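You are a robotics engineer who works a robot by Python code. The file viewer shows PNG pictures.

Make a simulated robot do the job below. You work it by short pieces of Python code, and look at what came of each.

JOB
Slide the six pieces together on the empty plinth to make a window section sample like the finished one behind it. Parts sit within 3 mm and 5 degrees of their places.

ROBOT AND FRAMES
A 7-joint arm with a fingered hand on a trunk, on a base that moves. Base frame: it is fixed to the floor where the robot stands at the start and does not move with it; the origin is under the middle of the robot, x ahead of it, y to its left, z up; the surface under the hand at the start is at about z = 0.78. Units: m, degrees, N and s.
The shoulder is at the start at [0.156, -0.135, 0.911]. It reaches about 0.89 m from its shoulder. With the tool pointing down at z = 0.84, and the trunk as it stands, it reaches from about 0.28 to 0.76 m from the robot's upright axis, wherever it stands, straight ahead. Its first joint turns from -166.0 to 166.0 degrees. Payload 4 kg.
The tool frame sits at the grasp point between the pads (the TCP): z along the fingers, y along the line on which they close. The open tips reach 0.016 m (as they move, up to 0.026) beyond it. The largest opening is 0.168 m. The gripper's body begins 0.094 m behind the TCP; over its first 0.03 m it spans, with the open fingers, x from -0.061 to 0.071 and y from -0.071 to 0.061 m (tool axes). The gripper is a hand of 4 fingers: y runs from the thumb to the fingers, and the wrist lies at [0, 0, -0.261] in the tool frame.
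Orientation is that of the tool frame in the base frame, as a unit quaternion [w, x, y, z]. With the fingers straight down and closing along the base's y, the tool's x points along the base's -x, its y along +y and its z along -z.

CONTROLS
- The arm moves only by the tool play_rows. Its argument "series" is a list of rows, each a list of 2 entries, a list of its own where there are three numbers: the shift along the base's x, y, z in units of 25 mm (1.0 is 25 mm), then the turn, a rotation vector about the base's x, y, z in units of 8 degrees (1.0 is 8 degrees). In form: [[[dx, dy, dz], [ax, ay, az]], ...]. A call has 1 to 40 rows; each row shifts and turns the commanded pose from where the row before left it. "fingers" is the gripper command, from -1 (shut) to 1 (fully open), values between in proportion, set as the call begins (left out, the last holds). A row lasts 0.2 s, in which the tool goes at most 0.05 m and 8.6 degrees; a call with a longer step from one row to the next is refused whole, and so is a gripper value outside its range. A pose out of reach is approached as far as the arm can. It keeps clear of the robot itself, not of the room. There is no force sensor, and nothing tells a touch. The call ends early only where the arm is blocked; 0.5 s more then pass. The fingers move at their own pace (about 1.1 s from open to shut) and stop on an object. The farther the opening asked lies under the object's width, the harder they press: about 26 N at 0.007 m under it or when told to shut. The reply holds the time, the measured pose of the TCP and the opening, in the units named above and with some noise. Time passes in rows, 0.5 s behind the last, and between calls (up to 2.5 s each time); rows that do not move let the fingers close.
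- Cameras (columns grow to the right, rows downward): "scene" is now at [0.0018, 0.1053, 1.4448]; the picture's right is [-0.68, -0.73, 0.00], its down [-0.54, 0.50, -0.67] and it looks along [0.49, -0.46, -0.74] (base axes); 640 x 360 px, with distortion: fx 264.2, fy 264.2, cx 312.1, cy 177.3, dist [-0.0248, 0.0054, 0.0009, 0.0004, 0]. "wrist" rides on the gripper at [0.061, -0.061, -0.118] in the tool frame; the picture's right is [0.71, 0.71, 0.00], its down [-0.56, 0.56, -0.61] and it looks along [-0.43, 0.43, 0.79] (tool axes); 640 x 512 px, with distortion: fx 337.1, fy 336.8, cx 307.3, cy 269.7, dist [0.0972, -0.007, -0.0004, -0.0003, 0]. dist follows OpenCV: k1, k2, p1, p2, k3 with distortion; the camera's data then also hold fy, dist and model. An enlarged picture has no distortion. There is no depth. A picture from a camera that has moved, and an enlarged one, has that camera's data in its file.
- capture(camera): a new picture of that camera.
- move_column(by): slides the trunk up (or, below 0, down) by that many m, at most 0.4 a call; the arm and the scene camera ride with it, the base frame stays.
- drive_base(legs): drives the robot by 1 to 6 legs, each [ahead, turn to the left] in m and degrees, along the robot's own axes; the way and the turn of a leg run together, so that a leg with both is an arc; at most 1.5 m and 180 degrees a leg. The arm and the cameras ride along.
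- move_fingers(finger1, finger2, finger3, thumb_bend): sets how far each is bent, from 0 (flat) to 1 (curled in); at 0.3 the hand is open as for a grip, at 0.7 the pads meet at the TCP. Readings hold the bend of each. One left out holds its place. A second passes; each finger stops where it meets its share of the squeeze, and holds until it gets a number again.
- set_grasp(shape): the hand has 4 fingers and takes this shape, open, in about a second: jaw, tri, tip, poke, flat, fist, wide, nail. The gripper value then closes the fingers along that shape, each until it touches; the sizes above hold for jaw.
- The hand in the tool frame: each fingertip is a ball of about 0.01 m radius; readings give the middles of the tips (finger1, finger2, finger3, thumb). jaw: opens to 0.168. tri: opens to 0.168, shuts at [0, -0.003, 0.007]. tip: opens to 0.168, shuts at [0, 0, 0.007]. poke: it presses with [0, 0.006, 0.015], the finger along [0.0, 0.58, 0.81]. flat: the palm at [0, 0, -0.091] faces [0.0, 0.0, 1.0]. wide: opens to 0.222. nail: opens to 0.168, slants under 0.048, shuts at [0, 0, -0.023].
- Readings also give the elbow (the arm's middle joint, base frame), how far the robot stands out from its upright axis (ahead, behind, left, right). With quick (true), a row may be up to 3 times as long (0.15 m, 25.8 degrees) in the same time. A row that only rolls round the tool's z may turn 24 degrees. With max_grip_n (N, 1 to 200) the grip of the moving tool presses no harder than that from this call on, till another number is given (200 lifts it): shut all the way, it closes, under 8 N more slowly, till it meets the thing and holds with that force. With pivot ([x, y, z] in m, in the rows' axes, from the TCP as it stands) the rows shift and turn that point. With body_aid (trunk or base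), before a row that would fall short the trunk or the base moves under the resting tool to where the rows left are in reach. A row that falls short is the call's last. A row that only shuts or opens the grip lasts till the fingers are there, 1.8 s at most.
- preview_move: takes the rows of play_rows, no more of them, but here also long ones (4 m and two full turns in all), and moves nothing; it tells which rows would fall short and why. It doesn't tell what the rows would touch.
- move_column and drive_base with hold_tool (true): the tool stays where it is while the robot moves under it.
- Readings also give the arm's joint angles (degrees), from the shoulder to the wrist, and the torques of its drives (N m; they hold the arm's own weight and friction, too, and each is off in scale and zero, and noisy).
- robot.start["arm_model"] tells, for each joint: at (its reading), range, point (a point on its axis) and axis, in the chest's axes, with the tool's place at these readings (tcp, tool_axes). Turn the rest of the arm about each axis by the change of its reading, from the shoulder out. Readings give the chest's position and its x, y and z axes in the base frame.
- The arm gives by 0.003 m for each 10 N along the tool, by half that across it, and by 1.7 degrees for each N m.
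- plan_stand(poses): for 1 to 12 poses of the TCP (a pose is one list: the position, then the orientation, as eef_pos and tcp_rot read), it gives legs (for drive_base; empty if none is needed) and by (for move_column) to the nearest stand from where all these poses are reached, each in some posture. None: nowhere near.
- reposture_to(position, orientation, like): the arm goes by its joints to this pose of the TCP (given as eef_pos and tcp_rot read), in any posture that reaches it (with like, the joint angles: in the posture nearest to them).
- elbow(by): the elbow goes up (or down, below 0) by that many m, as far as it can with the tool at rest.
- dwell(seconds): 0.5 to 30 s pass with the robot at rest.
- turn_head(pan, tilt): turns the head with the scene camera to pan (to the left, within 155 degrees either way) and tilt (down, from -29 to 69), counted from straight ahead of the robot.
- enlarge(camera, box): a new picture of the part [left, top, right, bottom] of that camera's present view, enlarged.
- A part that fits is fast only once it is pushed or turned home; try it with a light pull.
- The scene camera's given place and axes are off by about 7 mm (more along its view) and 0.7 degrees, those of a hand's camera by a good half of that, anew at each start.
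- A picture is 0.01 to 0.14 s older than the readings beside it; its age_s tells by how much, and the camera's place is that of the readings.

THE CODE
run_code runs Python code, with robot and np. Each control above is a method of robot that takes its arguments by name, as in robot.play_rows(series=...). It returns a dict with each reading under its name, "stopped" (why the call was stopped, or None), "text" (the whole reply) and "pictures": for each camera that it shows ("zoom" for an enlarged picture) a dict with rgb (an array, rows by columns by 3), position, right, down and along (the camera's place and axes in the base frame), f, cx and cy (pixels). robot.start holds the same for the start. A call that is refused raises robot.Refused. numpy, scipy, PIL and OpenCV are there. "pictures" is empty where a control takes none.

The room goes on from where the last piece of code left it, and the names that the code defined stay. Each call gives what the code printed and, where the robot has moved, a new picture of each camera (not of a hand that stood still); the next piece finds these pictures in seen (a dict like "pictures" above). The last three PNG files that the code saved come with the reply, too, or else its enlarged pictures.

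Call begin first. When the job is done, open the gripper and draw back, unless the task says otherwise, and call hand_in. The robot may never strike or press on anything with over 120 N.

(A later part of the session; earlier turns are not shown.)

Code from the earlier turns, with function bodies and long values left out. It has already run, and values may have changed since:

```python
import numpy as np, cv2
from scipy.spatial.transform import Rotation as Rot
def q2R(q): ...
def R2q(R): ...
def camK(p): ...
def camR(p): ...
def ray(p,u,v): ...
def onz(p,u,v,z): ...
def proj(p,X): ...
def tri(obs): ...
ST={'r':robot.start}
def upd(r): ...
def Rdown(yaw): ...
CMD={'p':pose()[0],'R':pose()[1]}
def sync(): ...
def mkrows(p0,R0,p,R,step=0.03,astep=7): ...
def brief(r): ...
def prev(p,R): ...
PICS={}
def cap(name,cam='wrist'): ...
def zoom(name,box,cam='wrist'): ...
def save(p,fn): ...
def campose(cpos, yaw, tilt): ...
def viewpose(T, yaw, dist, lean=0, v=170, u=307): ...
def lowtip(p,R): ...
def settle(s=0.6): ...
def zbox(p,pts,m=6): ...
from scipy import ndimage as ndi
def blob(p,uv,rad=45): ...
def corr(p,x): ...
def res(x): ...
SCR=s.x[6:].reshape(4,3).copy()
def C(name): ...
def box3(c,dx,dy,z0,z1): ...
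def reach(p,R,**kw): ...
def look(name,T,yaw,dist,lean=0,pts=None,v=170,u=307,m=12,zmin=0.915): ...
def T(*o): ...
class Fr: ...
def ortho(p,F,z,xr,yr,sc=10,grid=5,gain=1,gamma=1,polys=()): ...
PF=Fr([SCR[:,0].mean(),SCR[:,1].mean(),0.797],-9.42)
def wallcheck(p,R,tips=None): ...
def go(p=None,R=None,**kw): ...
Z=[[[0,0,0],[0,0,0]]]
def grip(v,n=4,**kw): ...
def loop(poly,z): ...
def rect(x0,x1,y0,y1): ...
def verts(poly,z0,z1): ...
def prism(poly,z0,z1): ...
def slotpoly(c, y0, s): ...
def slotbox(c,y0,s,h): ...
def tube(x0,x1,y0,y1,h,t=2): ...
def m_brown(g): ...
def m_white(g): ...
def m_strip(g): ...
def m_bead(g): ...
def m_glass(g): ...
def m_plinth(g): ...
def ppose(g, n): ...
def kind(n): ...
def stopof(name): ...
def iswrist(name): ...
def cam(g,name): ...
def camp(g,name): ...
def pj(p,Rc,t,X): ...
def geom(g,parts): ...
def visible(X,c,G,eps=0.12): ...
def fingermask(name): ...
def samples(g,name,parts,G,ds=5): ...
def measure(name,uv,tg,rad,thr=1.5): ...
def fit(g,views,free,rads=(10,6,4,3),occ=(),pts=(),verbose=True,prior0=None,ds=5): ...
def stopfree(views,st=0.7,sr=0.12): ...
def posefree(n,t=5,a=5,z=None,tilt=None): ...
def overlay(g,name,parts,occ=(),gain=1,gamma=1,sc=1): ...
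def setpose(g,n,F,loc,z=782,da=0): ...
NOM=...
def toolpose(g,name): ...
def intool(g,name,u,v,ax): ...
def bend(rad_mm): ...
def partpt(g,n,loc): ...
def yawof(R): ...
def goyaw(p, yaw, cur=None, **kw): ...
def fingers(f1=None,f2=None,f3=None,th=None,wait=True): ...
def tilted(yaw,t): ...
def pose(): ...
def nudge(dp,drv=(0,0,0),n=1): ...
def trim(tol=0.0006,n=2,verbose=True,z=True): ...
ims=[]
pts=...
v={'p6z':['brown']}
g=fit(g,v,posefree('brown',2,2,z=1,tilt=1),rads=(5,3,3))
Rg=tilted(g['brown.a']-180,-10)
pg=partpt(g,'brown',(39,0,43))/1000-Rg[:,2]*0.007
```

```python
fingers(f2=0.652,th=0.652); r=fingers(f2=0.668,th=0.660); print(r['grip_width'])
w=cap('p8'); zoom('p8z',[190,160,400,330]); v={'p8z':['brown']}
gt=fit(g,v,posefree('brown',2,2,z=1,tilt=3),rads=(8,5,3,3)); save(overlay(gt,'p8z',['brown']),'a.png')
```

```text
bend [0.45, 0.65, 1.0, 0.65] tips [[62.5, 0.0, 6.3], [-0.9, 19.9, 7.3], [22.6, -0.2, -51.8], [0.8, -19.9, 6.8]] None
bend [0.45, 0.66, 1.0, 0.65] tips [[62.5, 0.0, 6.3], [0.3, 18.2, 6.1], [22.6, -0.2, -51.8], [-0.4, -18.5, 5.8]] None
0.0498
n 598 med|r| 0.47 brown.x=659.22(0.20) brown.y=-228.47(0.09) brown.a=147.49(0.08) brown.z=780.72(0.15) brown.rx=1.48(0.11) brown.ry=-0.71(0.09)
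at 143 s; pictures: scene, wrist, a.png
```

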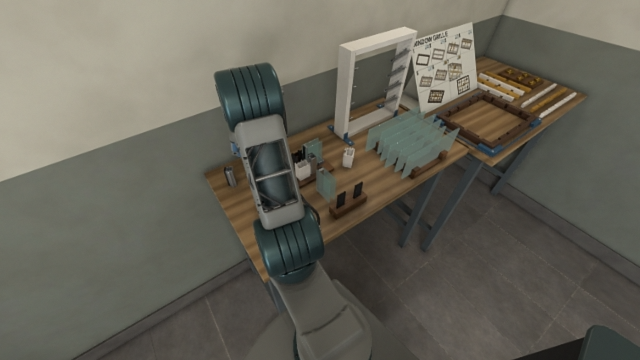

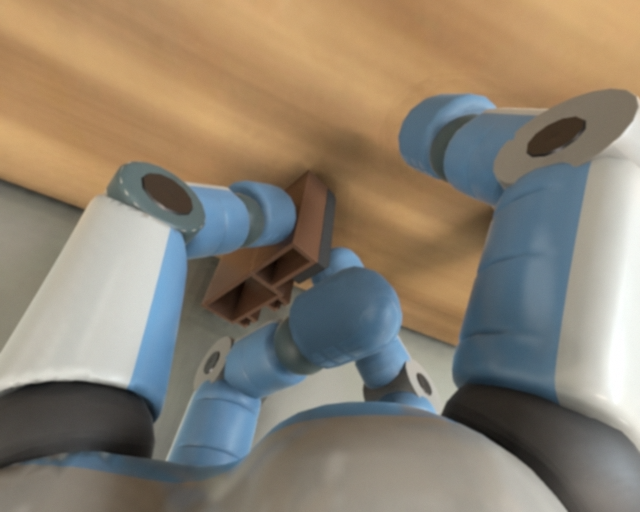

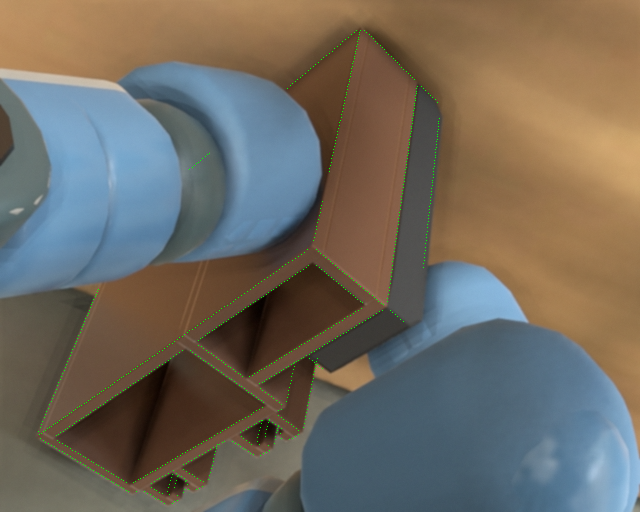

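```python
def inhand(g,name,n):
    t,R=toolpose(g,name); Rp,tp=ppose(g,n); return R.T@Rp,R.T@(tp-t)
def setfrom(g,n,Rp,tp):
    a=np.degrees(np.arctan2(Rp[1,0]-Rp[0,1],Rp[0,0]+Rp[1,1])); rv=np.degrees(Rot.from_matrix(Rot.from_euler('z',a,degrees=True).as_matrix().T@Rp).as_rotvec())
    g.pop(n+'.par',None); g.update({n+'.x':tp[0],n+'.y':tp[1],n+'.z':tp[2],n+'.a':a,n+'.rx':rv[0],n+'.ry':rv[1]})
def carry(g,name,n,H):
    t,R=toolpose(g,name); setfrom(g,n,R@H[0],t+R@H[1])
def showH(H): print('in hand: t',np.round(H[1],2),'z axis',np.round(np.degrees(H[0][:2,2]),2),'x axis yaw',round(np.degrees(np.arctan2(H[0][1,0],H[0][0,0])),2))
H=inhand(gt,'p8z','brown'); showH(H)
go(CMD['p']+[-0.004,0.002,0.008],step=0.004); settle(1)
cap('p9'); zoom('p9z',[190,160,400,330]); carry(gt,'p9z','brown',H)
gt=fit(gt,{'p9z':['brown']},posefree('brown',2,2,z=2,tilt=5),rads=(12,8,5,3,3)); showH(inhand(gt,'p9z','brown')); save(overlay(gt,'p9z',['brown']),'a.png'); print(ST['r']['fingertips'])
```

```text
in hand: t [-30.99  -2.93  55.45] z axis [-10.6    1.32] x axis yaw 1.16
t 143.7 pos [ 0.6239 -0.2043  0.8381] err mm [ 0.6  0.6 -0.1] rot err [-0.1  0.1 -0.1] w 0.0498 stop None
n 436 med|r| 0.98 brown.x=653.65(0.51) brown.y=-223.81(0.12) brown.a=147.12(0.12) brown.z=788.53(0.34) brown.rx=-0.33(0.21) brown.ry=-5.05(0.29)
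in hand: t [-26.48  -2.22  56.66] z axis [-14.78  -0.61] x axis yaw 1.54
[[0.0625, 0.0, 0.0063], [0.0003, 0.0182, 0.0061], [0.0226, -0.0002, -0.0518], [-0.0004, -0.0185, 0.0058]]
at 145 s; pictures: scene, wrist, a.png
```

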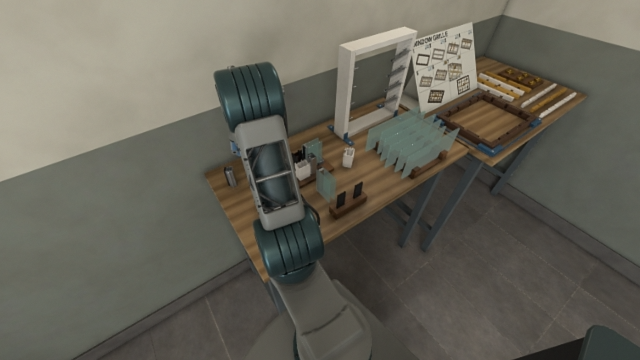

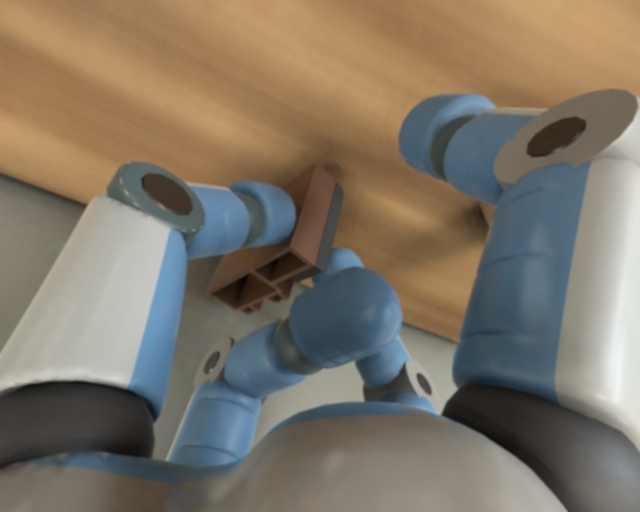

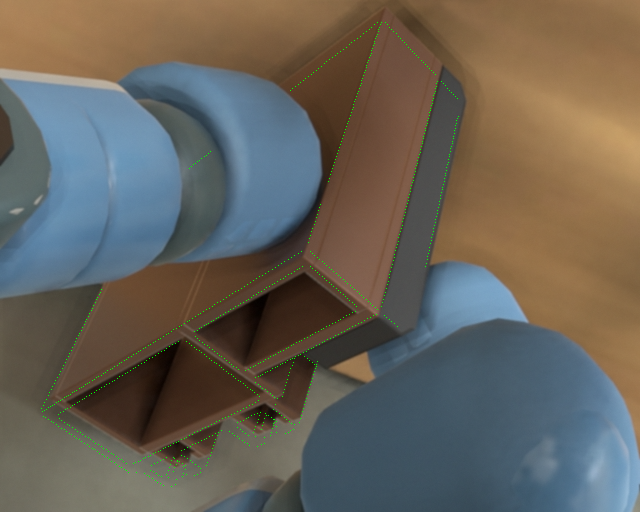

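```python
go(CMD['p']+[0,0,-0.0055],step=0.004)
go([0.56,-0.19,CMD['p'][2]],tilted(-14,-10),step=0.007,astep=2); CMD['yaw']=-14
go(CMD['p']+[0,0,-0.003],step=0.002); settle(0.6)
cap('p10'); zoom('p10z',[190,160,400,330]); carry(gt,'p10z','brown',H)
gt=fit(gt,{'p10z':['brown']},posefree('brown',2,2,z=2,tilt=5),rads=(14,12,8,5,3,3)); showH(inhand(gt,'p10z','brown')); save(overlay(gt,'p10z',['brown']),'a.png'); print(ST['r']['fingertips'])
```

```text
t 145.6 pos [ 0.6231 -0.2043  0.8329] err mm [-0.2  0.6  0.2] rot err [-0.1  0.1 -0.1] w 0.0498 stop None
t 148.0 pos [ 0.5597 -0.1867  0.8322] err mm [-0.3  3.3 -0.5] rot err [-0.2 -0.3 -0.2] w 0.0498 stop None
t 148.6 pos [ 0.5592 -0.1863  0.8293] err mm [-0.8  3.7 -0.4] rot err [-0.2 -0.2 -0.2] w 0.0498 stop None
n 604 med|r| 0.28 brown.x=597.60(0.20) brown.y=-197.54(0.09) brown.a=164.45(0.08) brown.z=782.20(0.14) brown.rx=1.01(0.09) brown.ry=-0.10(0.09)
in hand: t [-31.27  -2.94  55.09] z axis [-10.25   1.  ] x axis yaw 1.32
[[0.0625, 0.0, 0.0063], [0.0003, 0.0182, 0.0061], [0.0226, -0.0002, -0.0518], [-0.0004, -0.0185, 0.0058]]
at 149 s; pictures: scene, wrist, a.png
```

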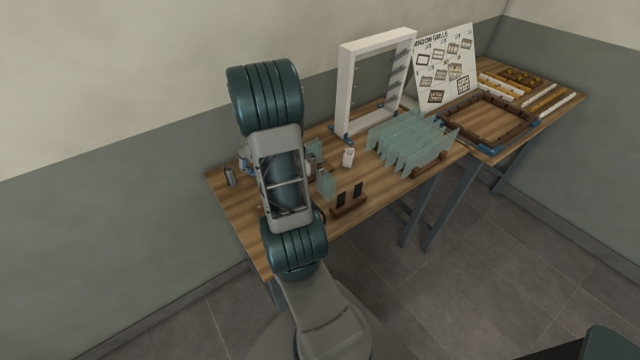

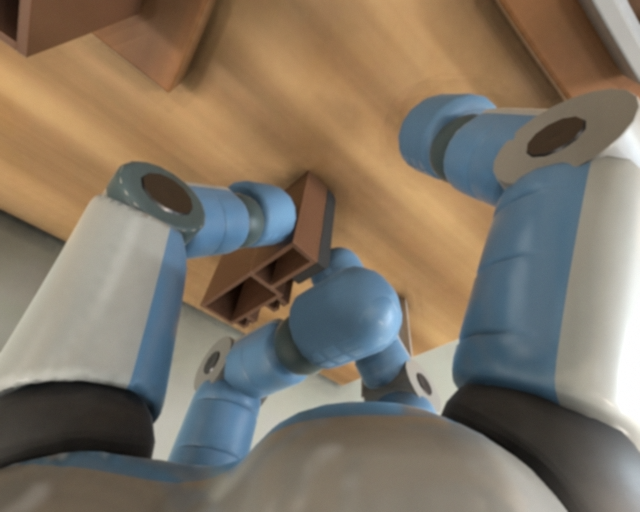

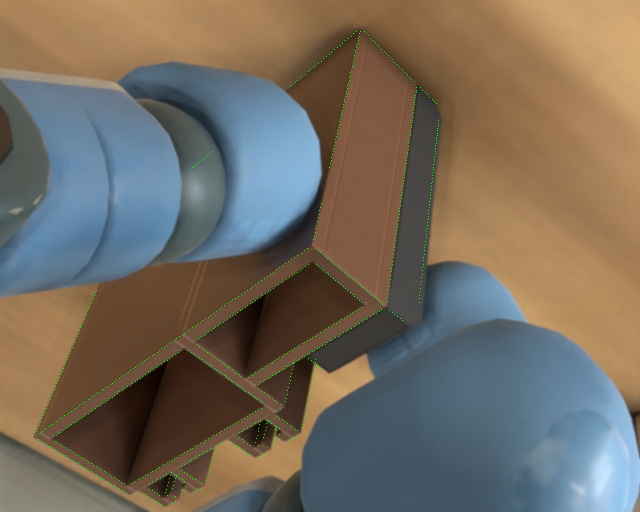

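```python
def bend(r): return 0.7-(r-9.9)/210
fingers(f2=0.635,th=0.635); fingers(f2=0.58,th=0.58)
go(CMD['p']+[0,0,0.05],step=0.015); go(CMD['p']+[0.02,-0.005,0.015],Rdown(-15))
robot.play_rows(series=Z,max_grip_n=200)
fingers(f1=bend(68),f3=bend(41),f2=bend(33),th=bend(33))
go([0.585,-0.192,0.89]); settle(); cap('p11'); zoom('p11z',[225,110,385,250])
g.update({k:v for k,v in gt.items() if k.startswith('brown.')}); g['brown.rx']=g['brown.ry']=0; g['brown.z']=781.3
g=fit(g,{'p11z':['brown']},posefree('brown',3,3,z=0.5),rads=(12,8,5,3,3)); save(overlay(g,'p11z',['brown']),'a.png')
```

```text
bend [0.45, 0.63, 1.0, 0.63] tips [[62.5, 0.0, 6.3], [0.3, 24.7, 6.1], [22.6, -0.2, -51.8], [0.2, -24.5, 6.4]] None
bend [0.45, 0.57, 1.0, 0.57] tips [[62.5, 0.0, 6.3], [0.1, 37.7, 6.2], [22.6, -0.2, -51.8], [-0.6, -37.1, 6.7]] None
t 153.6 pos [ 0.5614 -0.1897  0.8807] err mm [1.4 0.3 1. ] rot err [-0.2 -0.2 -0.2] w 0.0567 stop None
t 154.5 pos [ 0.5802 -0.1932  0.894 ] err mm [ 0.2  1.8 -0.7] rot err [-0.1  0.  -0.3] w 0.0567 stop None
bend [0.42, 0.59, 0.55, 0.59] tips [[68.3, -0.3, 6.8], [-0.1, 33.2, 6.4], [-40.7, -0.2, 6.8], [0.1, -33.1, 6.8]] None
t 159.3 pos [ 0.5867 -0.1889  0.8896] err mm [ 1.7  3.1 -0.4] rot err [-0.  -0.1 -0.1] w 0.0607 stop None
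n 347 med|r| 0.56 brown.x=598.18(0.12) brown.y=-198.13(0.08) brown.a=164.30(0.12) brown.z=780.97(0.27)
at 160 s; pictures: scene, wrist, a.png
```

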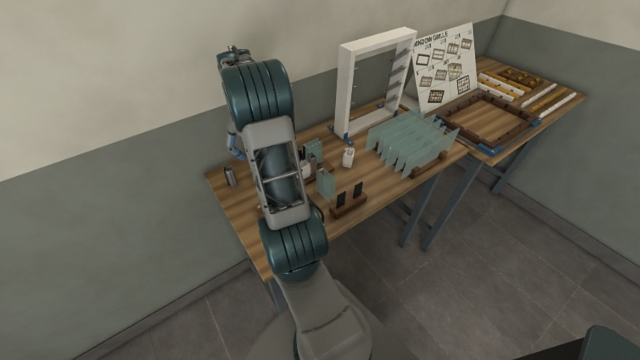

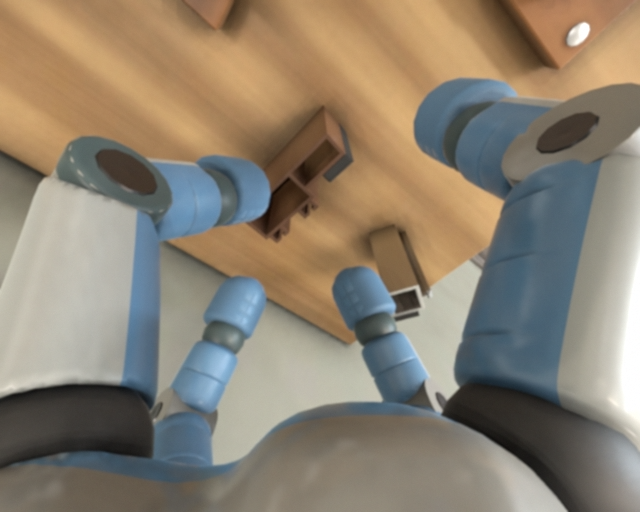

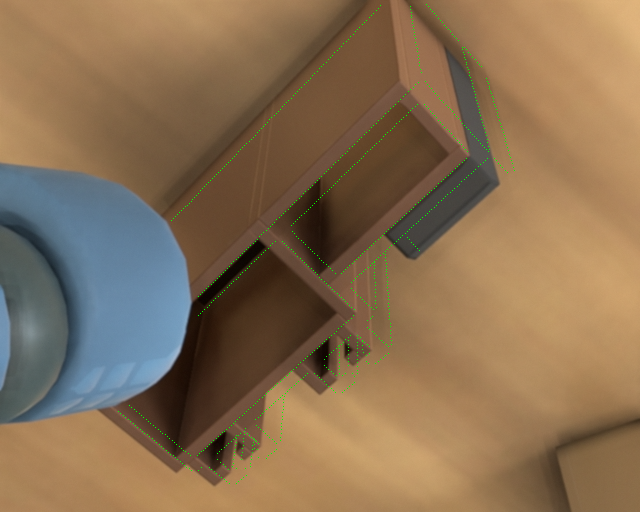

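```python
def gradimg(name,s=1.2):
    p=PICS[name]; k='gr%g'%s
    if k not in p:
        im=(p['rgb'].astype('f')/255)**0.8*255
        p[k]=(ndi.gaussian_filter(im,(s,s,0),order=(0,1,0)),ndi.gaussian_filter(im,(s,s,0),order=(1,0,0)))
    return p[k]
def coarse(g,name,n,rng=6,arng=3,occ=(),st=0.4):
    G=geom(g,[n]+list(occ)); (_,idx,ts,uv,tg),=samples(g,name,[n],G,ds=6); E=G[n][0]; X=E[idx,0]+(E[idx,1]-E[idx,0])*ts[:,None]
    Rc,t=cam(g,name); gx,gy=gradimg(name); nr=np.c_[-tg[:,1],tg[:,0]]; c=X.mean(0); best=(-1,)
    d=np.arange(-rng,rng+.01,st); D=np.array([(a,b,0) for a in d for b in d])
    for a in np.arange(-arng,arng+.01,1.0):
        Ra=Rot.from_euler('z',a,degrees=True).as_matrix(); Y=(X-c)@Ra.T+c
        q=pj(PICS[name],Rc,t,(Y[None]+D[:,None]).reshape(-1,3)).reshape(len(D),-1,2).astype('f')
        v=cv2.remap(gx,q[...,0],q[...,1],cv2.INTER_LINEAR)*nr[None,:,0,None]+cv2.remap(gy,q[...,0],q[...,1],cv2.INTER_LINEAR)*nr[None,:,1,None]
        s=np.sqrt(np.minimum(np.linalg.norm(v,axis=2),15)).mean(1); i=s.argmax()
        if s[i]>best[0]: best=(s[i],a,D[i],Ra)
    g=dict(g); Rp,tp=ppose(g,n); setfrom(g,n,best[3]@Rp,best[3]@(tp-c)+c+best[2]); print('coarse',n,round(best[0],2),best[1],best[2][:2]); return g
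g=coarse(g,'p11z','brown'); g=fit(g,{'p11z':['brown']},posefree('brown',3,3,z=0.5),rads=(4,3,3)); save(overlay(g,'p11z',['brown']),'a.png')
pg=partpt(g,'brown',(0,-1.8,45+7))/1000; Rg=Rdown(g['brown.a']-180); CMD['yaw']=g['brown.a']-180
go(pg+[0,0,0.045],Rg); go(pg+[0,0,0.024],step=0.012); settle(0.5); trim(n=1); go(pg,step=0.008); settle(0.5); brief(ST['r'])
cap('p12'); zoom('p12z',[200,130,420,330]); gt=coarse(g,'p12z','brown'); gt=fit(gt,{'p12z':['brown']},posefree('brown',3,3,z=1),rads=(4,3,3)); showH(inhand(gt,'p12z','brown')); save(overlay(gt,'p12z',['brown']),'b.png')
```

```text
coarse brown 2.85 0.0 [ 1.6 -2.4]
n 604 med|r| 0.58 brown.x=599.71(0.09) brown.y=-200.63(0.05) brown.a=164.23(0.07) brown.z=780.83(0.21)
t 160.5 pos [ 0.6019 -0.1953  0.8781] err mm [1.7 3.6 0.3] rot err [-0.2  0.   0.1] w 0.0607 stop None
t 161.3 pos [ 0.6021 -0.1963  0.8552] err mm [ 1.9  2.6 -1.6] rot err [-0.2 -0.1  0.1] w 0.0607 stop None
t 162.9 pos [ 0.6008 -0.2001  0.8565] err mm [ 0.6 -1.2 -0.3] rot err [-0.3 -0.2 -0.3] w 0.0607 stop None
t 164.2 pos [ 0.6005 -0.2     0.8346] err mm [ 0.3 -1.1  1.8] rot err [-0.3 -0.2 -0.3] w 0.0607 stop None
t 164.7 pos [ 0.6006 -0.2001  0.8346] err mm [ 0.4 -1.2  1.8] rot err [-0.3 -0.2 -0.3] w 0.0607 stop None
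coarse brown 2.98 0.0 [-0.8  2. ]
n 639 med|r| 0.32 brown.x=598.80(0.06) brown.y=-199.02(0.06) brown.a=164.37(0.07) brown.z=781.72(0.14)
in hand: t [ 2.08  0.11 53.38] z axis [-0.2  -0.16] x axis yaw -0.52
at 165 s; pictures: scene, wrist, a.png, b.png
```

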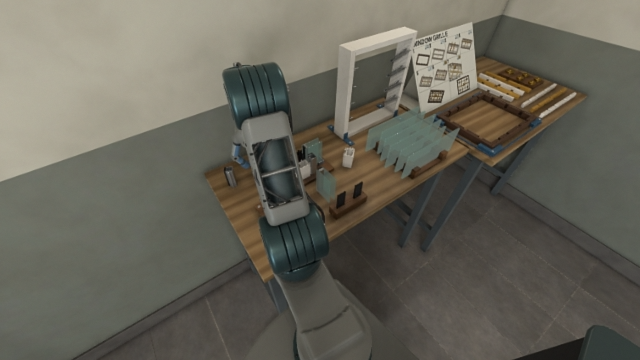

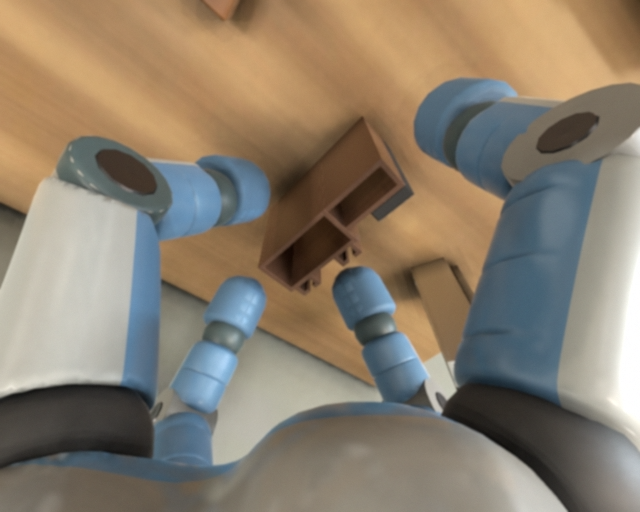

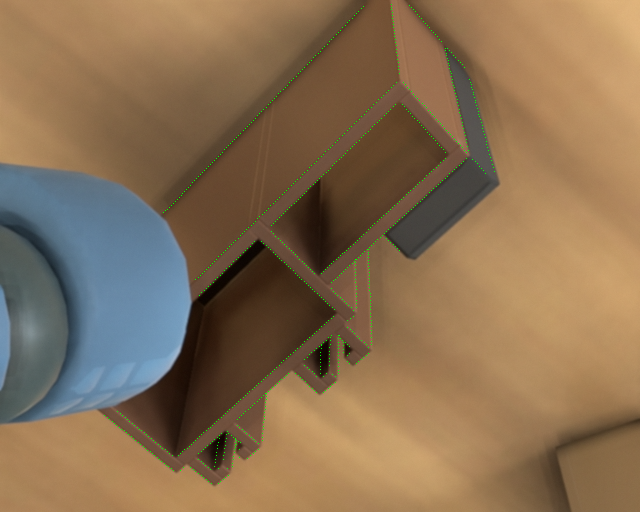

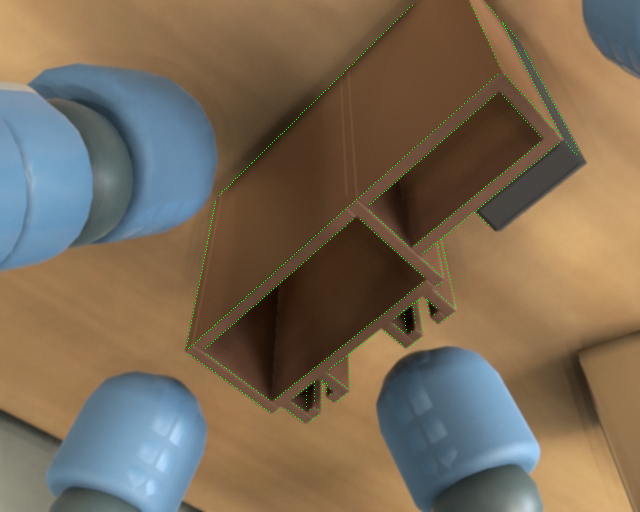

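```python
def shift_tool(d_mm,da=0):
    dp=CMD['R']@np.array(d_mm,float)/1000; nudge(dp,(0,0,da)); settle(0.5); CMD['p']=pose()[0]
shift_tool([2.08,1.9,1.4],0.4)
cap('p13'); zoom('p13z',[200,110,440,330]); gt=coarse(gt,'p13z','brown',3,1); gt=fit(gt,{'p13z':['brown']},posefree('brown',3,3,z=1),rads=(4,3,3)); H=inhand(gt,'p13z','brown'); showH(H)
x,y=H[1][:2]
rc=dict(f1=57+x,f3=30-x,f2=23.6+y,th=20-y); print(rc)
def closeto(rc,d): return fingers(**{k:bend(v+(d[k] if isinstance(d,dict) else d)) for k,v in rc.items()})
closeto(rc,3); closeto(rc,0); closeto(rc,dict(f1=-3.2,f3=-3.2,f2=-3.8,th=-1.9))
cap('p14'); zoom('p14z',[200,110,440,330]); gt=fit(gt,{'p14z':['brown']},posefree('brown',3,3,z=1,tilt=2),rads=(6,4,3,3)); H=inhand(gt,'p14z','brown'); showH(H); save(overlay(gt,'p14z',['brown']),'a.png')
```

```text
coarse brown 3.09 0.0 [0.2 0.2]
n 591 med|r| 0.32 brown.x=599.10(0.07) brown.y=-198.75(0.06) brown.a=164.34(0.08) brown.z=781.90(0.16)
in hand: t [-1.41 -2.21 52.27] z axis [0.19 0.1 ] x axis yaw -0.04
{'f1': np.float64(55.59141827435904), 'f3': np.float64(31.408581725640957), 'f2': np.float64(21.38766886403874), 'th': np.float64(22.21233113596126)}
bend [0.46, 0.63, 0.58, 0.62] tips [[61.4, 0.9, 6.4], [0.1, 23.8, 7.3], [-34.7, -0.6, 7.1], [0.3, -26.2, 6.4]] None
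bend [0.48, 0.64, 0.59, 0.64] tips [[56.0, -0.2, 6.5], [0.4, 22.4, 7.1], [-32.8, 0.3, 7.5], [0.4, -22.4, 6.8]] None
bend [0.49, 0.66, 0.61, 0.65] tips [[53.9, 0.7, 6.6], [0.6, 18.2, 6.7], [-27.8, 0.5, 7.2], [0.6, -20.2, 6.3]] None
n 485 med|r| 0.30 brown.x=598.21(0.13) brown.y=-198.76(0.14) brown.a=165.75(0.10) brown.z=781.84(0.20) brown.rx=-0.19(0.14) brown.ry=0.23(0.13)
in hand: t [-0.51 -2.45 52.14] z axis [ 0.4 -0.1] x axis yaw -1.46
at 171 s; pictures: scene, wrist, a.png
```

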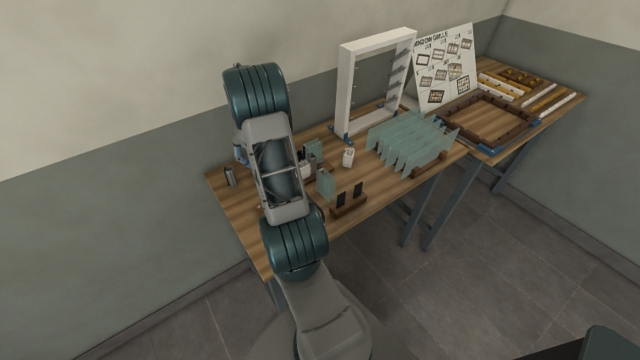

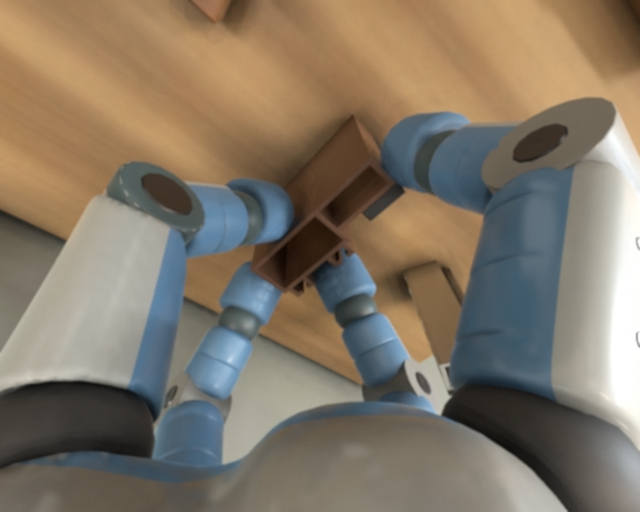

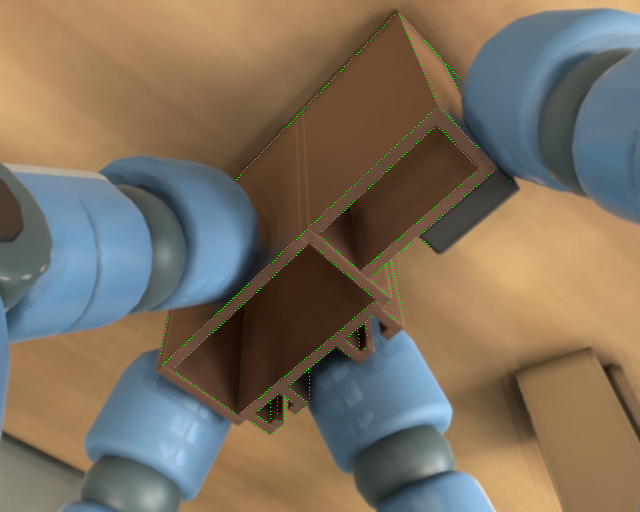

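```python
r=closeto(rc,dict(f1=-5.5,f3=-5.5,f2=-6.5,th=-3.0))
def meas(name,n,H,box,rads=(6,4,3,3),g0=None,t=2,a=2,z=1,tilt=2,extra=None):
    cap(name); zoom(name+'z',box); gt=dict(g if g0 is None else g0); carry(gt,name+'z',n,H)
    gt=fit(gt,{name+'z':[n]},posefree(n,t,a,z=z,tilt=tilt),rads=rads); H=inhand(gt,name+'z',n); showH(H); return H,gt
H,gt=meas('p15','brown',H,[200,100,440,320])
go(CMD['p']+[0,0,0.012],step=0.004); settle(1)
H,gt=meas('p16','brown',H,[200,100,440,320]); save(overlay(gt,'p16z',['brown']),'a.png'); print(ST['r']['fingertips'])
```

```text
bend [0.49, 0.66, 0.61, 0.66] tips [[53.8, -0.1, 5.0], [0.4, 16.8, 5.9], [-27.5, 0.9, 5.9], [0.1, -20.0, 7.6]] None
n 490 med|r| 0.25 brown.x=598.48(0.13) brown.y=-198.27(0.12) brown.a=165.90(0.10) brown.z=782.62(0.20) brown.rx=-1.50(0.12) brown.ry=0.57(0.13)
in hand: t [-0.69 -1.88 51.24] z axis [ 0.73 -1.42] x axis yaw -1.59
t 173.6 pos [ 0.5975 -0.1969  0.8442] err mm [-1.   0.  -1.4] rot err [0.1 0.2 0. ] w 0.0423 stop None
n 490 med|r| 0.26 brown.x=596.41(0.12) brown.y=-197.09(0.13) brown.a=166.03(0.10) brown.z=793.53(0.19) brown.rx=-1.67(0.12) brown.ry=0.39(0.12)
in hand: t [-0.63 -1.83 51.21] z axis [ 0.65 -1.49] x axis yaw -1.61
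[[0.0538, -0.0001, 0.005], [0.0004, 0.0168, 0.0059], [-0.0275, 0.0009, 0.0059], [0.0001, -0.02, 0.0076]]
at 175 s; pictures: scene, wrist, a.png
```

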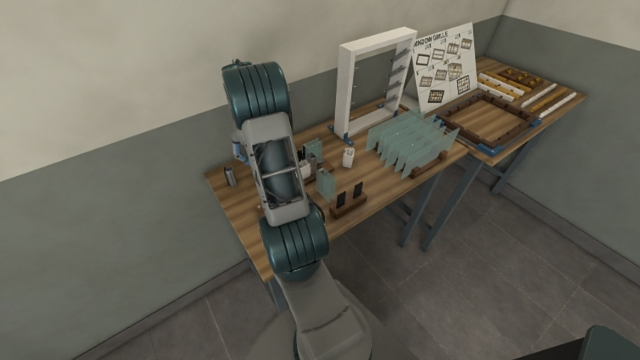

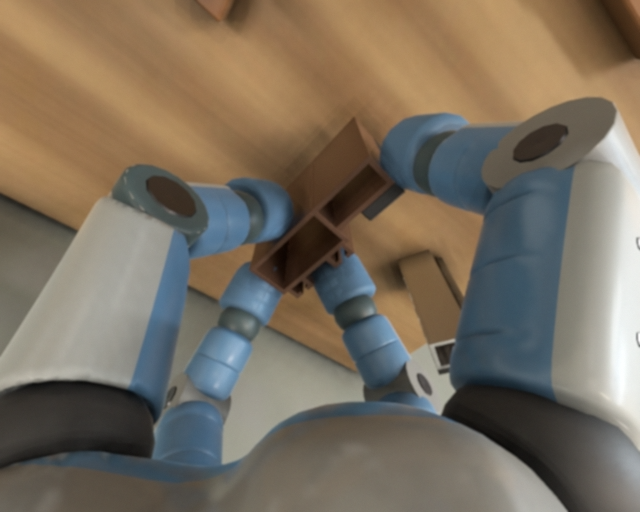

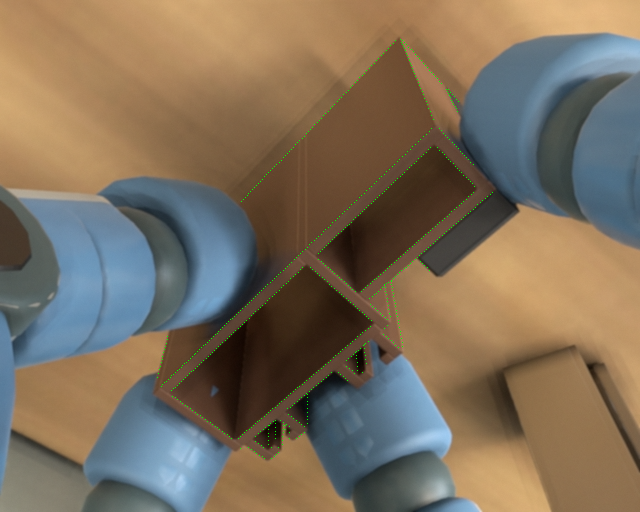

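```python
def target(g,n,dz=0,off=(0,0,0)):
    Rp,tp=ppose(g,'plinth'); x,y,_=NOM[n]
    return Rp@Rot.from_euler('z',off[2],degrees=True).as_matrix(),tp+Rp@np.array([x+off[0],y+off[1],dz])
def toolfor(part,H):
    R=part[0]@H[0].T; return (part[1]-R@H[1])/1000,R
go(CMD['p']+[0,0,0.085],step=0.02)
p,R=toolfor(target(g,'brown',35),H); print(p,yawof(R))
goyaw([0.42,-0.13,0.93],-189,astep=7,step=0.02)
go(p+[0,0,0.02],R,step=0.02); go(p,R,step=0.01); settle(); trim(n=1)
print(ST['r']['joint angles'])
H,gt=meas('q0','brown',H,[200,100,440,320])
w=PICS['q0']; zoom('q0p',zbox(camp(g,'q0'),SCR,12))
save(np.hstack([overlay(gt,'q0',['brown','plinth']),overlay(gt,'q0p',['brown','plinth'])]),'a.png')
```

```text
t 176.1 pos [ 0.5982 -0.1981  0.9293] err mm [-0.3 -1.2 -1.3] rot err [0.1 0.1 0.1] w 0.0422 stop None
[ 0.3654 -0.1113  0.8817] 169.37537035402468
t 182.7 pos [ 0.4195 -0.1291  0.9302] err mm [-0.5  0.9  0.2] rot err [-0.  -0.1 -0.1] w 0.0422 stop None
t 183.9 pos [ 0.3618 -0.1107  0.9025] err mm [-3.6  0.6  0.8] rot err [-0.   0.1  0.3] w 0.0422 stop None
t 185.0 pos [ 0.3649 -0.1105  0.8801] err mm [-0.5  0.8 -1.6] rot err [-0.   0.2  0.2] w 0.0422 stop None
t 186.6 pos [ 0.3643 -0.1108  0.8832] err mm [-1.1  0.5  1.5] rot err [-0.4  0.  -0.4] w 0.0422 stop None
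[-13.4, 62.5, -21.3, 139.7, -2.9, 61.6, 54.3]
n 518 med|r| 0.31 brown.x=363.92(0.12) brown.y=-106.51(0.11) brown.a=-9.15(0.10) brown.z=832.53(0.18) brown.rx=-0.45(0.11) brown.ry=-0.23(0.12)
in hand: t [-0.67 -1.79 51.05] z axis [ 0.55 -1.59] x axis yaw -1.77
at 187 s; pictures: scene, wrist, a.png
```

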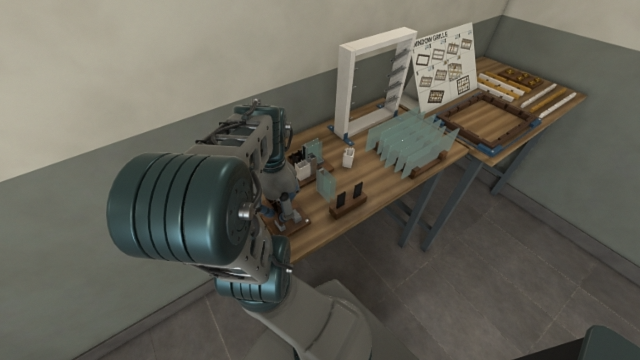

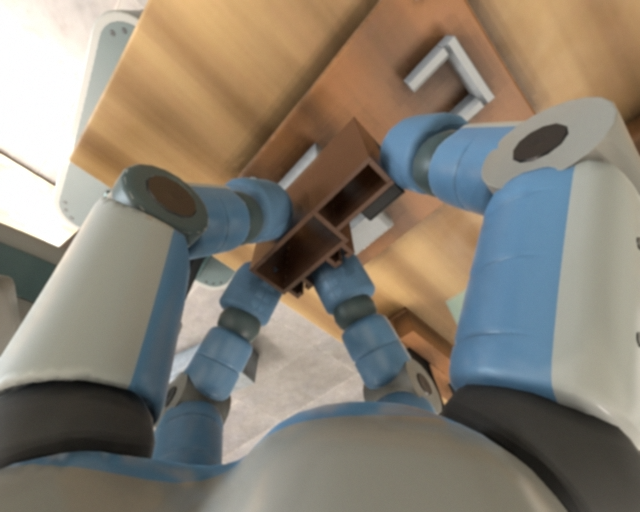

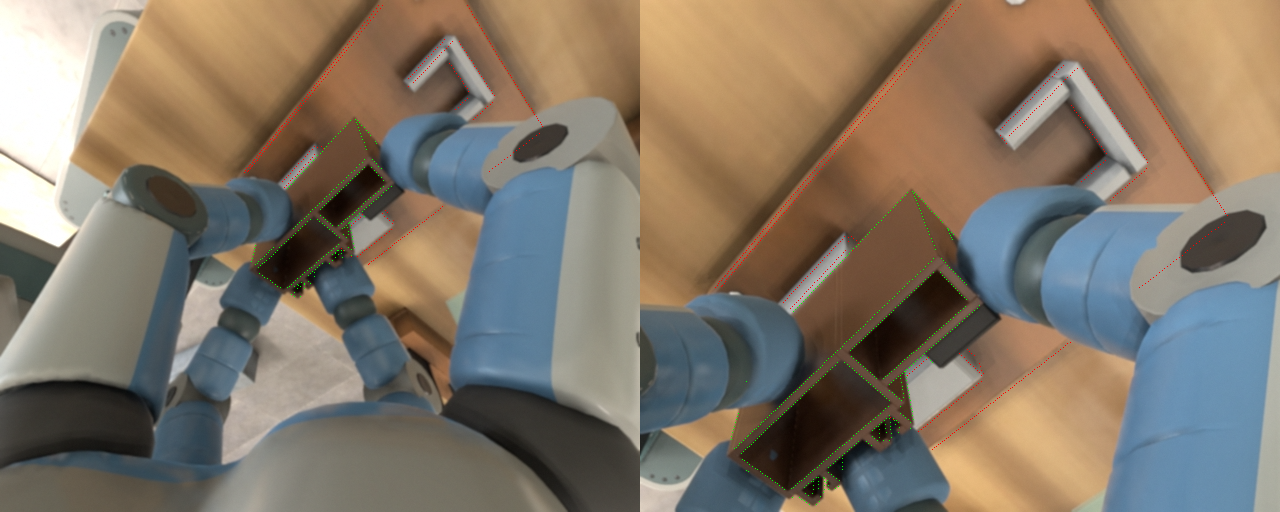

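```python
_cap,_zoom=cap,zoom
def cap(name,cam='wrist'):
    p=_cap(name,cam); p['tips']=np.array(ST['r']['fingertips'])*1000; return p
def zoom(name,box,cam='wrist'):
    p=_zoom(name,box,cam); p['tips']=np.array(ST['r']['fingertips'])*1000; return p
DIRS=np.array([[1,0],[0,1],[-1,0],[0,-1.]])
def fingerlinks(tips):
    L=[]
    for t,d in zip(tips,DIRS):
        a=np.array([32,-135.]); b=np.array([t[:2]@d,t[2]]); D=np.linalg.norm(b-a); e=(b-a)/D
        x=(96**2-61**2+D*D)/(2*D); y=np.sqrt(max(96**2-x*x,0)); k=a+e*x+np.array([e[1],-e[0]])*y
        f=lambda q:np.array([*(d*q[0]),q[1]]); L.append((f(a),f(k),f(b)))
    return L
def handpts(name):
    p=PICS[name]; P=[]
    if iswrist(name): t,R=toolpose({},name)
    else: t,R=p['tcp'][0]*1000,p['tcp'][1]
    for a,k,b in fingerlinks(p['tips']):
        for s in np.linspace(0.3,1,14): P.append([*(t+R@(a+(k-a)*s)),17])
        for s in np.linspace(0,1,14): P.append([*(t+R@(k+(b-k)*s)),12.5])
    return np.array(P)
_samples=samples
def samples(g,name,parts,G,ds=5):
    out=_samples(g,name,parts,G,ds)
    if 'tips' not in PICS[name]: return out
    P=handpts(name); c=cam({k:v for k,v in g.items() if k[:3] in('he.','se.')},name)[1]; o=[]
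    for n,idx,ts,uv,tg in out:
        E=G[n][0]; X=E[idx,0]+(E[idx,1]-E[idx,0])*ts[:,None]; d=X-c; L=np.linalg.norm(d,axis=1); d=d/L[:,None]
        s=np.minimum(d@(P[:,:3]-c).T,L[:,None]); dist=np.linalg.norm(c+d[:,None]*s[...,None]-P[None,:,:3],axis=2)
        ok=~(dist<P[None,:,3]).any(1); o.append((n,idx[ok],ts[ok],uv[ok],tg[ok]))
    return o
PLACED=[]
def rel(g,n,base='plinth'):
    Rp,tp=ppose(g,base); R,t=ppose(g,n); R=Rp.T@R; t=Rp.T@(t-tp)
    return t,np.degrees(np.arctan2(R[1,0]-R[0,1],R[0,0]+R[1,1])),np.degrees(R[:2,2])
def align(name,n,H,boxes,g0=None,rads=(7,5,3,3),z=0.5,tilt=1.5,t=1.5,show=True,gain=1,static=None):
    cap(name); gt=dict(g if g0 is None else g0); v={}; st=(['plinth']+PLACED) if static is None else static
    for i,b in enumerate(boxes): zoom('%s_%d'%(name,i),b); v['%s_%d'%(name,i)]=st
    carry(gt,name,n,H); gt=fit(gt,v,stopfree(v,1,0.15),rads=(9,6,4),occ=[n],verbose=False)
    carry(gt,name,n,H); v={k:st+[n] for k in v}
    gt=fit(gt,v,{**stopfree(v,1,0.15),**posefree(n,t,2,z=z,tilt=tilt)},rads=rads)
    H=inhand(gt,name,n); showH(H); tt,a,tl=rel(gt,n)
    print('stop corr',np.round([gt[stopof(name)+'.%d'%i] for i in range(6)],2))
    print('>> %s off target x,y: %.2f %.2f  height %.2f  yaw %.2f  lean %.2f %.2f'%(n,tt[0]-NOM[n][0],tt[1]-NOM[n][1],tt[2],(a+90)%180-90,*tl))
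    if show:
        ims=[overlay(gt,k,v[k],gain=gain) for k in v]; save(np.hstack([cv2.copyMakeBorder(i,0,512-i.shape[0],0,0,0) for i in ims]),'a.png')
    return H,gt
def correct(gt,name,n,H,dz,off=(0,0,0),rot=True,nrows=1,flip=False):
    # move so that the held part goes from its measured pose to the target at height dz
    t0,R0=toolpose(gt,name); tg=target(gt,n,dz,off)
    if flip: tg=(tg[0]@np.diag([-1.,-1,1]),tg[1])
    p1,R1=toolfor(tg,H); rv=np.degrees(Rot.from_matrix(R1@R0.T).as_rotvec())
    if not rot: rv=np.zeros(3); p1=(tg[1]-R0@H[1])/1000
    dp=p1-t0/1000; print('move mm',np.round(dp*1000,2),'deg',np.round(rv,2)); r=nudge(dp,rv,nrows); r=settle(0.5); sync(); return r
BX=[[225,100,425,300],[380,0,530,130]]
H,gt=align('q1','brown',H,BX)
```

```text
n 1139 med|r| 0.36 brown.x=363.78(0.15) brown.y=-107.52(0.13) brown.a=-9.00(0.10) brown.z=832.66(0.25) brown.rx=-0.56(0.14) brown.ry=-0.31(0.15)
in hand: t [-0.67 -1.78 51.06] z axis [ 0.54 -1.58] x axis yaw -1.78
stop corr [-0.41 -0.44  0.1  -0.13 -0.05  0.13]
>> brown off target x,y: -2.20 0.30  height 37.11  yaw 0.01  lean -0.31 0.56
at 187 s; pictures: a.png
```

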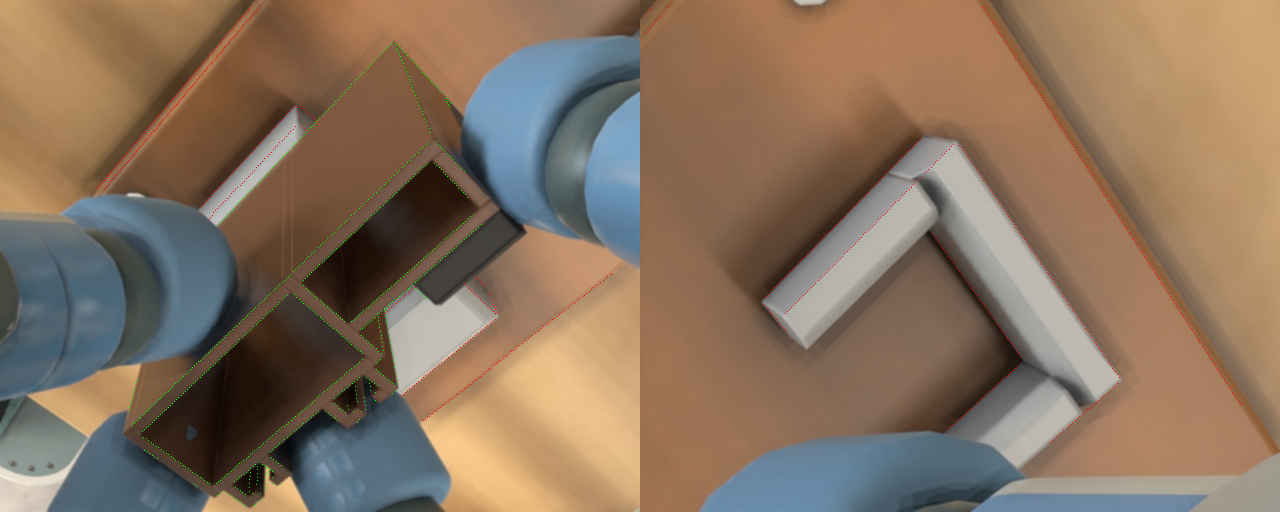

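```python
correct(gt,'q1','brown',H,27,nrows=2); H,gt=align('q2','brown',H,BX)
correct(gt,'q2','brown',H,21,nrows=2); H,gt=align('q3','brown',H,BX)
```

```text
move mm [  2.32  -1.19 -10.14] deg [ 0.61  0.22 -0.01]
n 1118 med|r| 0.36 brown.x=365.40(0.13) brown.y=-106.97(0.13) brown.a=-8.97(0.10) brown.z=822.75(0.24) brown.rx=0.37(0.14) brown.ry=-0.04(0.14)
in hand: t [-0.64 -1.84 51.04] z axis [ 0.53 -1.53] x axis yaw -1.79
stop corr [-1.1   0.74 -1.02 -0.01 -0.03  0.02]
>> brown off target x,y: -0.68 1.10  height 27.20  yaw 0.04  lean -0.04 -0.37
move mm [ 0.58 -0.87 -6.18] deg [-0.36  0.09 -0.04]
n 1119 med|r| 0.39 brown.x=367.85(0.13) brown.y=-108.48(0.12) brown.a=-8.99(0.10) brown.z=815.55(0.23) brown.rx=0.26(0.14) brown.ry=-0.08(0.15)
in hand: t [-0.63 -1.87 51.05] z axis [ 0.52 -1.49] x axis yaw -1.8
stop corr [-0.87 -0.18  0.29 -0.08 -0.02  0.04]
>> brown off target x,y: 1.97 -0.00  height 20.00  yaw 0.02  lean -0.08 -0.26
at 189 s; pictures: scene, wrist, a.png
```

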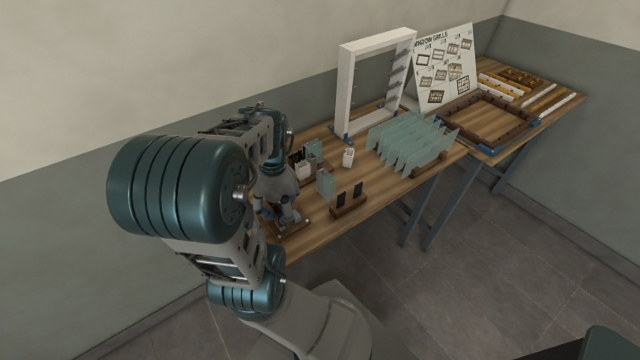

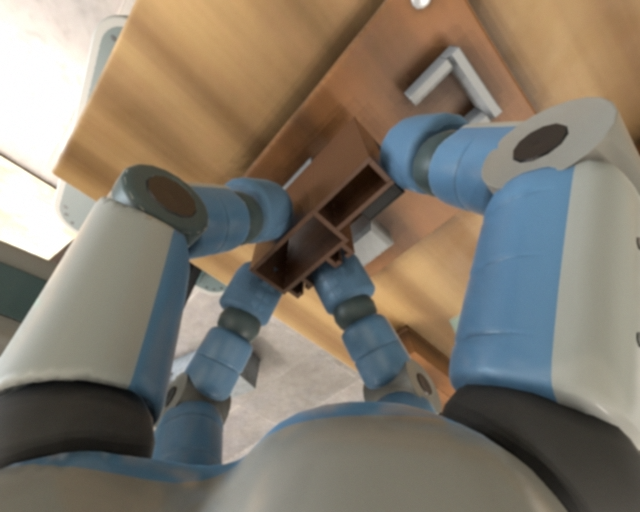

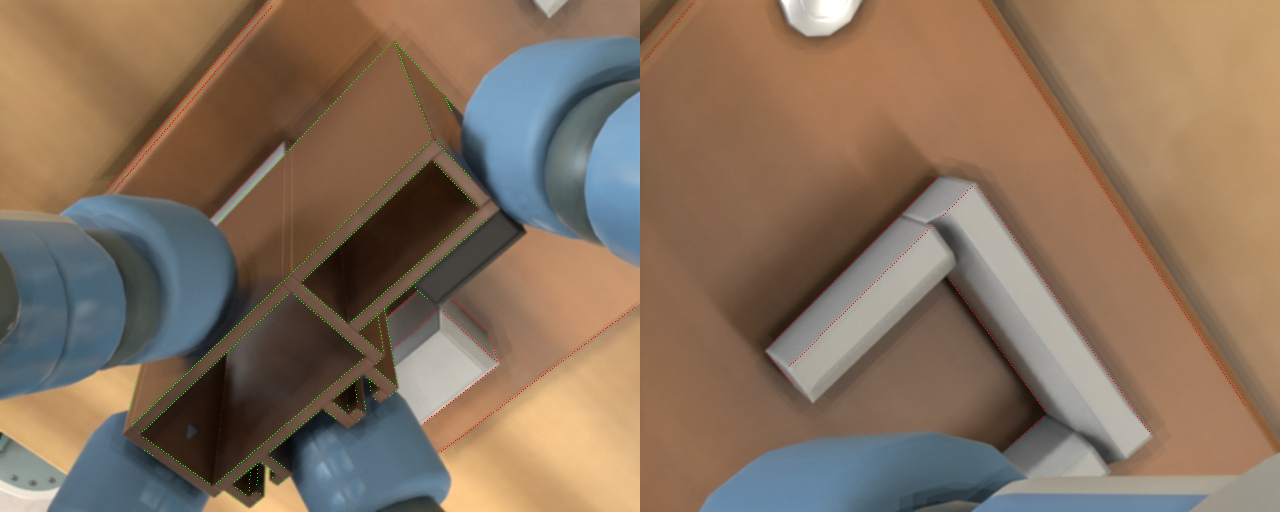

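```python
print(ST['r']['joint angles'])
r=correct(gt,'q3','brown',H,20,rot=False); print(r['joint angles']); H,gt=align('q4','brown',H,BX)
```

```text
[-19.5, 70.6, -13.9, 137.3, -3.3, 57.4, 52.6]
move mm [-1.94  0.31 -0.  ] deg [0. 0. 0.]
[-19.5, 70.9, -14.3, 137.7, -3.3, 57.4, 52.3]
n 1140 med|r| 0.37 brown.x=365.72(0.13) brown.y=-107.86(0.12) brown.a=-8.97(0.10) brown.z=815.42(0.23) brown.rx=0.36(0.14) brown.ry=-0.07(0.14)
in hand: t [-0.63 -1.87 51.02] z axis [ 0.53 -1.5 ] x axis yaw -1.81
stop corr [-1.14  0.82  0.13 -0.05  0.02  0.08]
>> brown off target x,y: -0.23 0.27  height 19.88  yaw 0.04  lean -0.07 -0.36
at 190 s; pictures: scene, wrist, a.png
```

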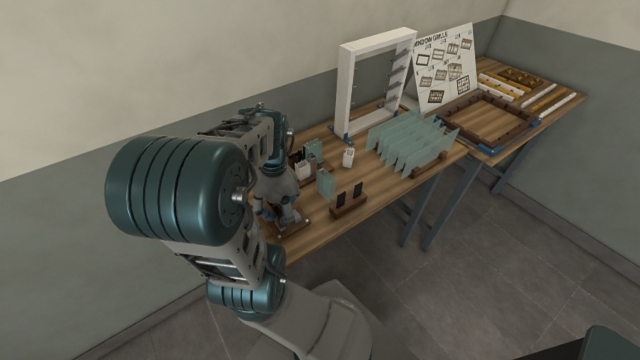

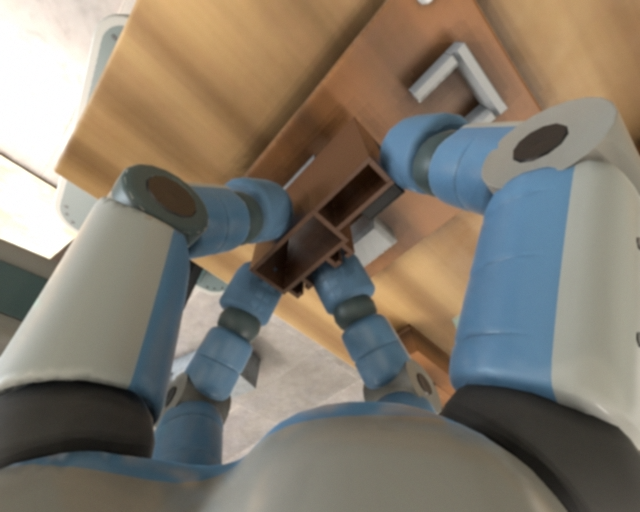

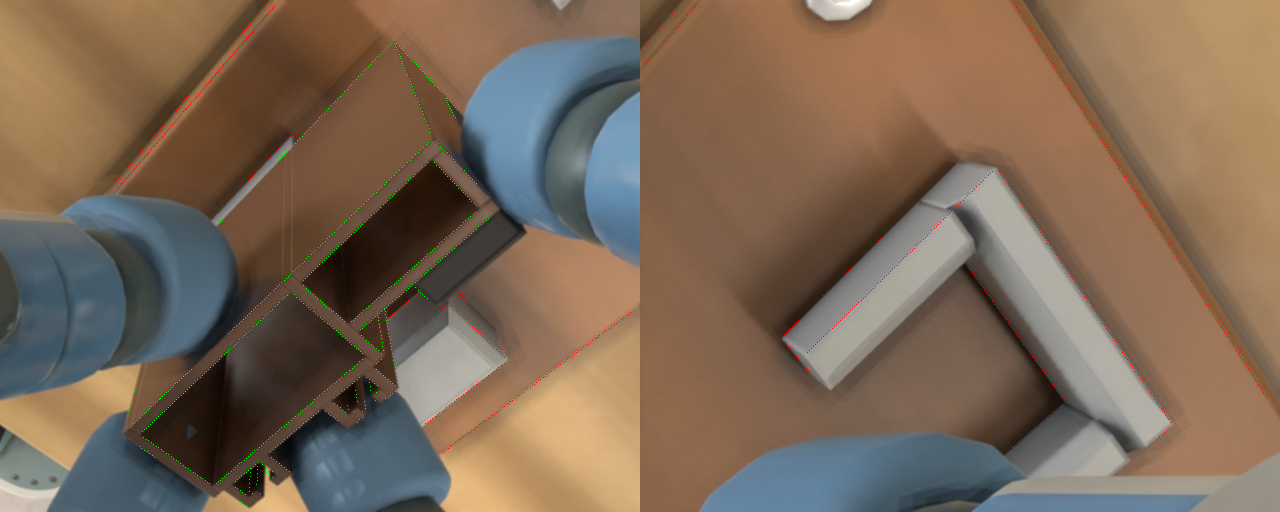

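```python
last='q4'
for i,dz in enumerate([16,12]):
    r=correct(gt,last,'brown',H,dz,rot=False,nrows=2); print(r['joint angles'],r['joint torques']); last='q%d'%(5+i); H,gt=align(last,'brown',H,BX)
```

```text
move mm [ 0.18 -0.31 -3.88] deg [0. 0. 0.]
[-19.5, 70.9, -13.9, 138.1, -3.3, 56.6, 52.2] [-0.09, 0.0, -4.51, -5.72, -0.12, 0.05, -0.03]
n 1122 med|r| 0.40 brown.x=365.74(0.13) brown.y=-107.75(0.11) brown.a=-8.96(0.10) brown.z=811.79(0.24) brown.rx=0.36(0.14) brown.ry=-0.04(0.15)
in hand: t [-0.64 -1.86 51.06] z axis [ 0.52 -1.5 ] x axis yaw -1.82
stop corr [-0.5  -0.28 -0.61 -0.11 -0.04  0.14]
>> brown off target x,y: -0.23 0.39  height 16.25  yaw 0.05  lean -0.04 -0.36
move mm [ 0.16 -0.42 -4.25] deg [0. 0. 0.]
[-19.1, 70.9, -13.4, 138.5, -3.3, 55.8, 51.8] [-0.02, 0.23, -4.68, -5.66, 0.02, -0.04, 0.0]
n 1129 med|r| 0.38 brown.x=365.58(0.13) brown.y=-108.67(0.11) brown.a=-8.85(0.10) brown.z=808.46(0.23) brown.rx=1.58(0.14) brown.ry=-0.22(0.15)
in hand: t [-0.55 -2.82 50.91] z axis [ 0.45 -0.32] x axis yaw -1.88
stop corr [-0.51 -0.86  0.8  -0.16 -0.05  0.02]
>> brown off target x,y: -0.24 -0.55  height 12.91  yaw 0.16  lean -0.21 -1.58
at 193 s; pictures: scene, wrist, a.png
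```

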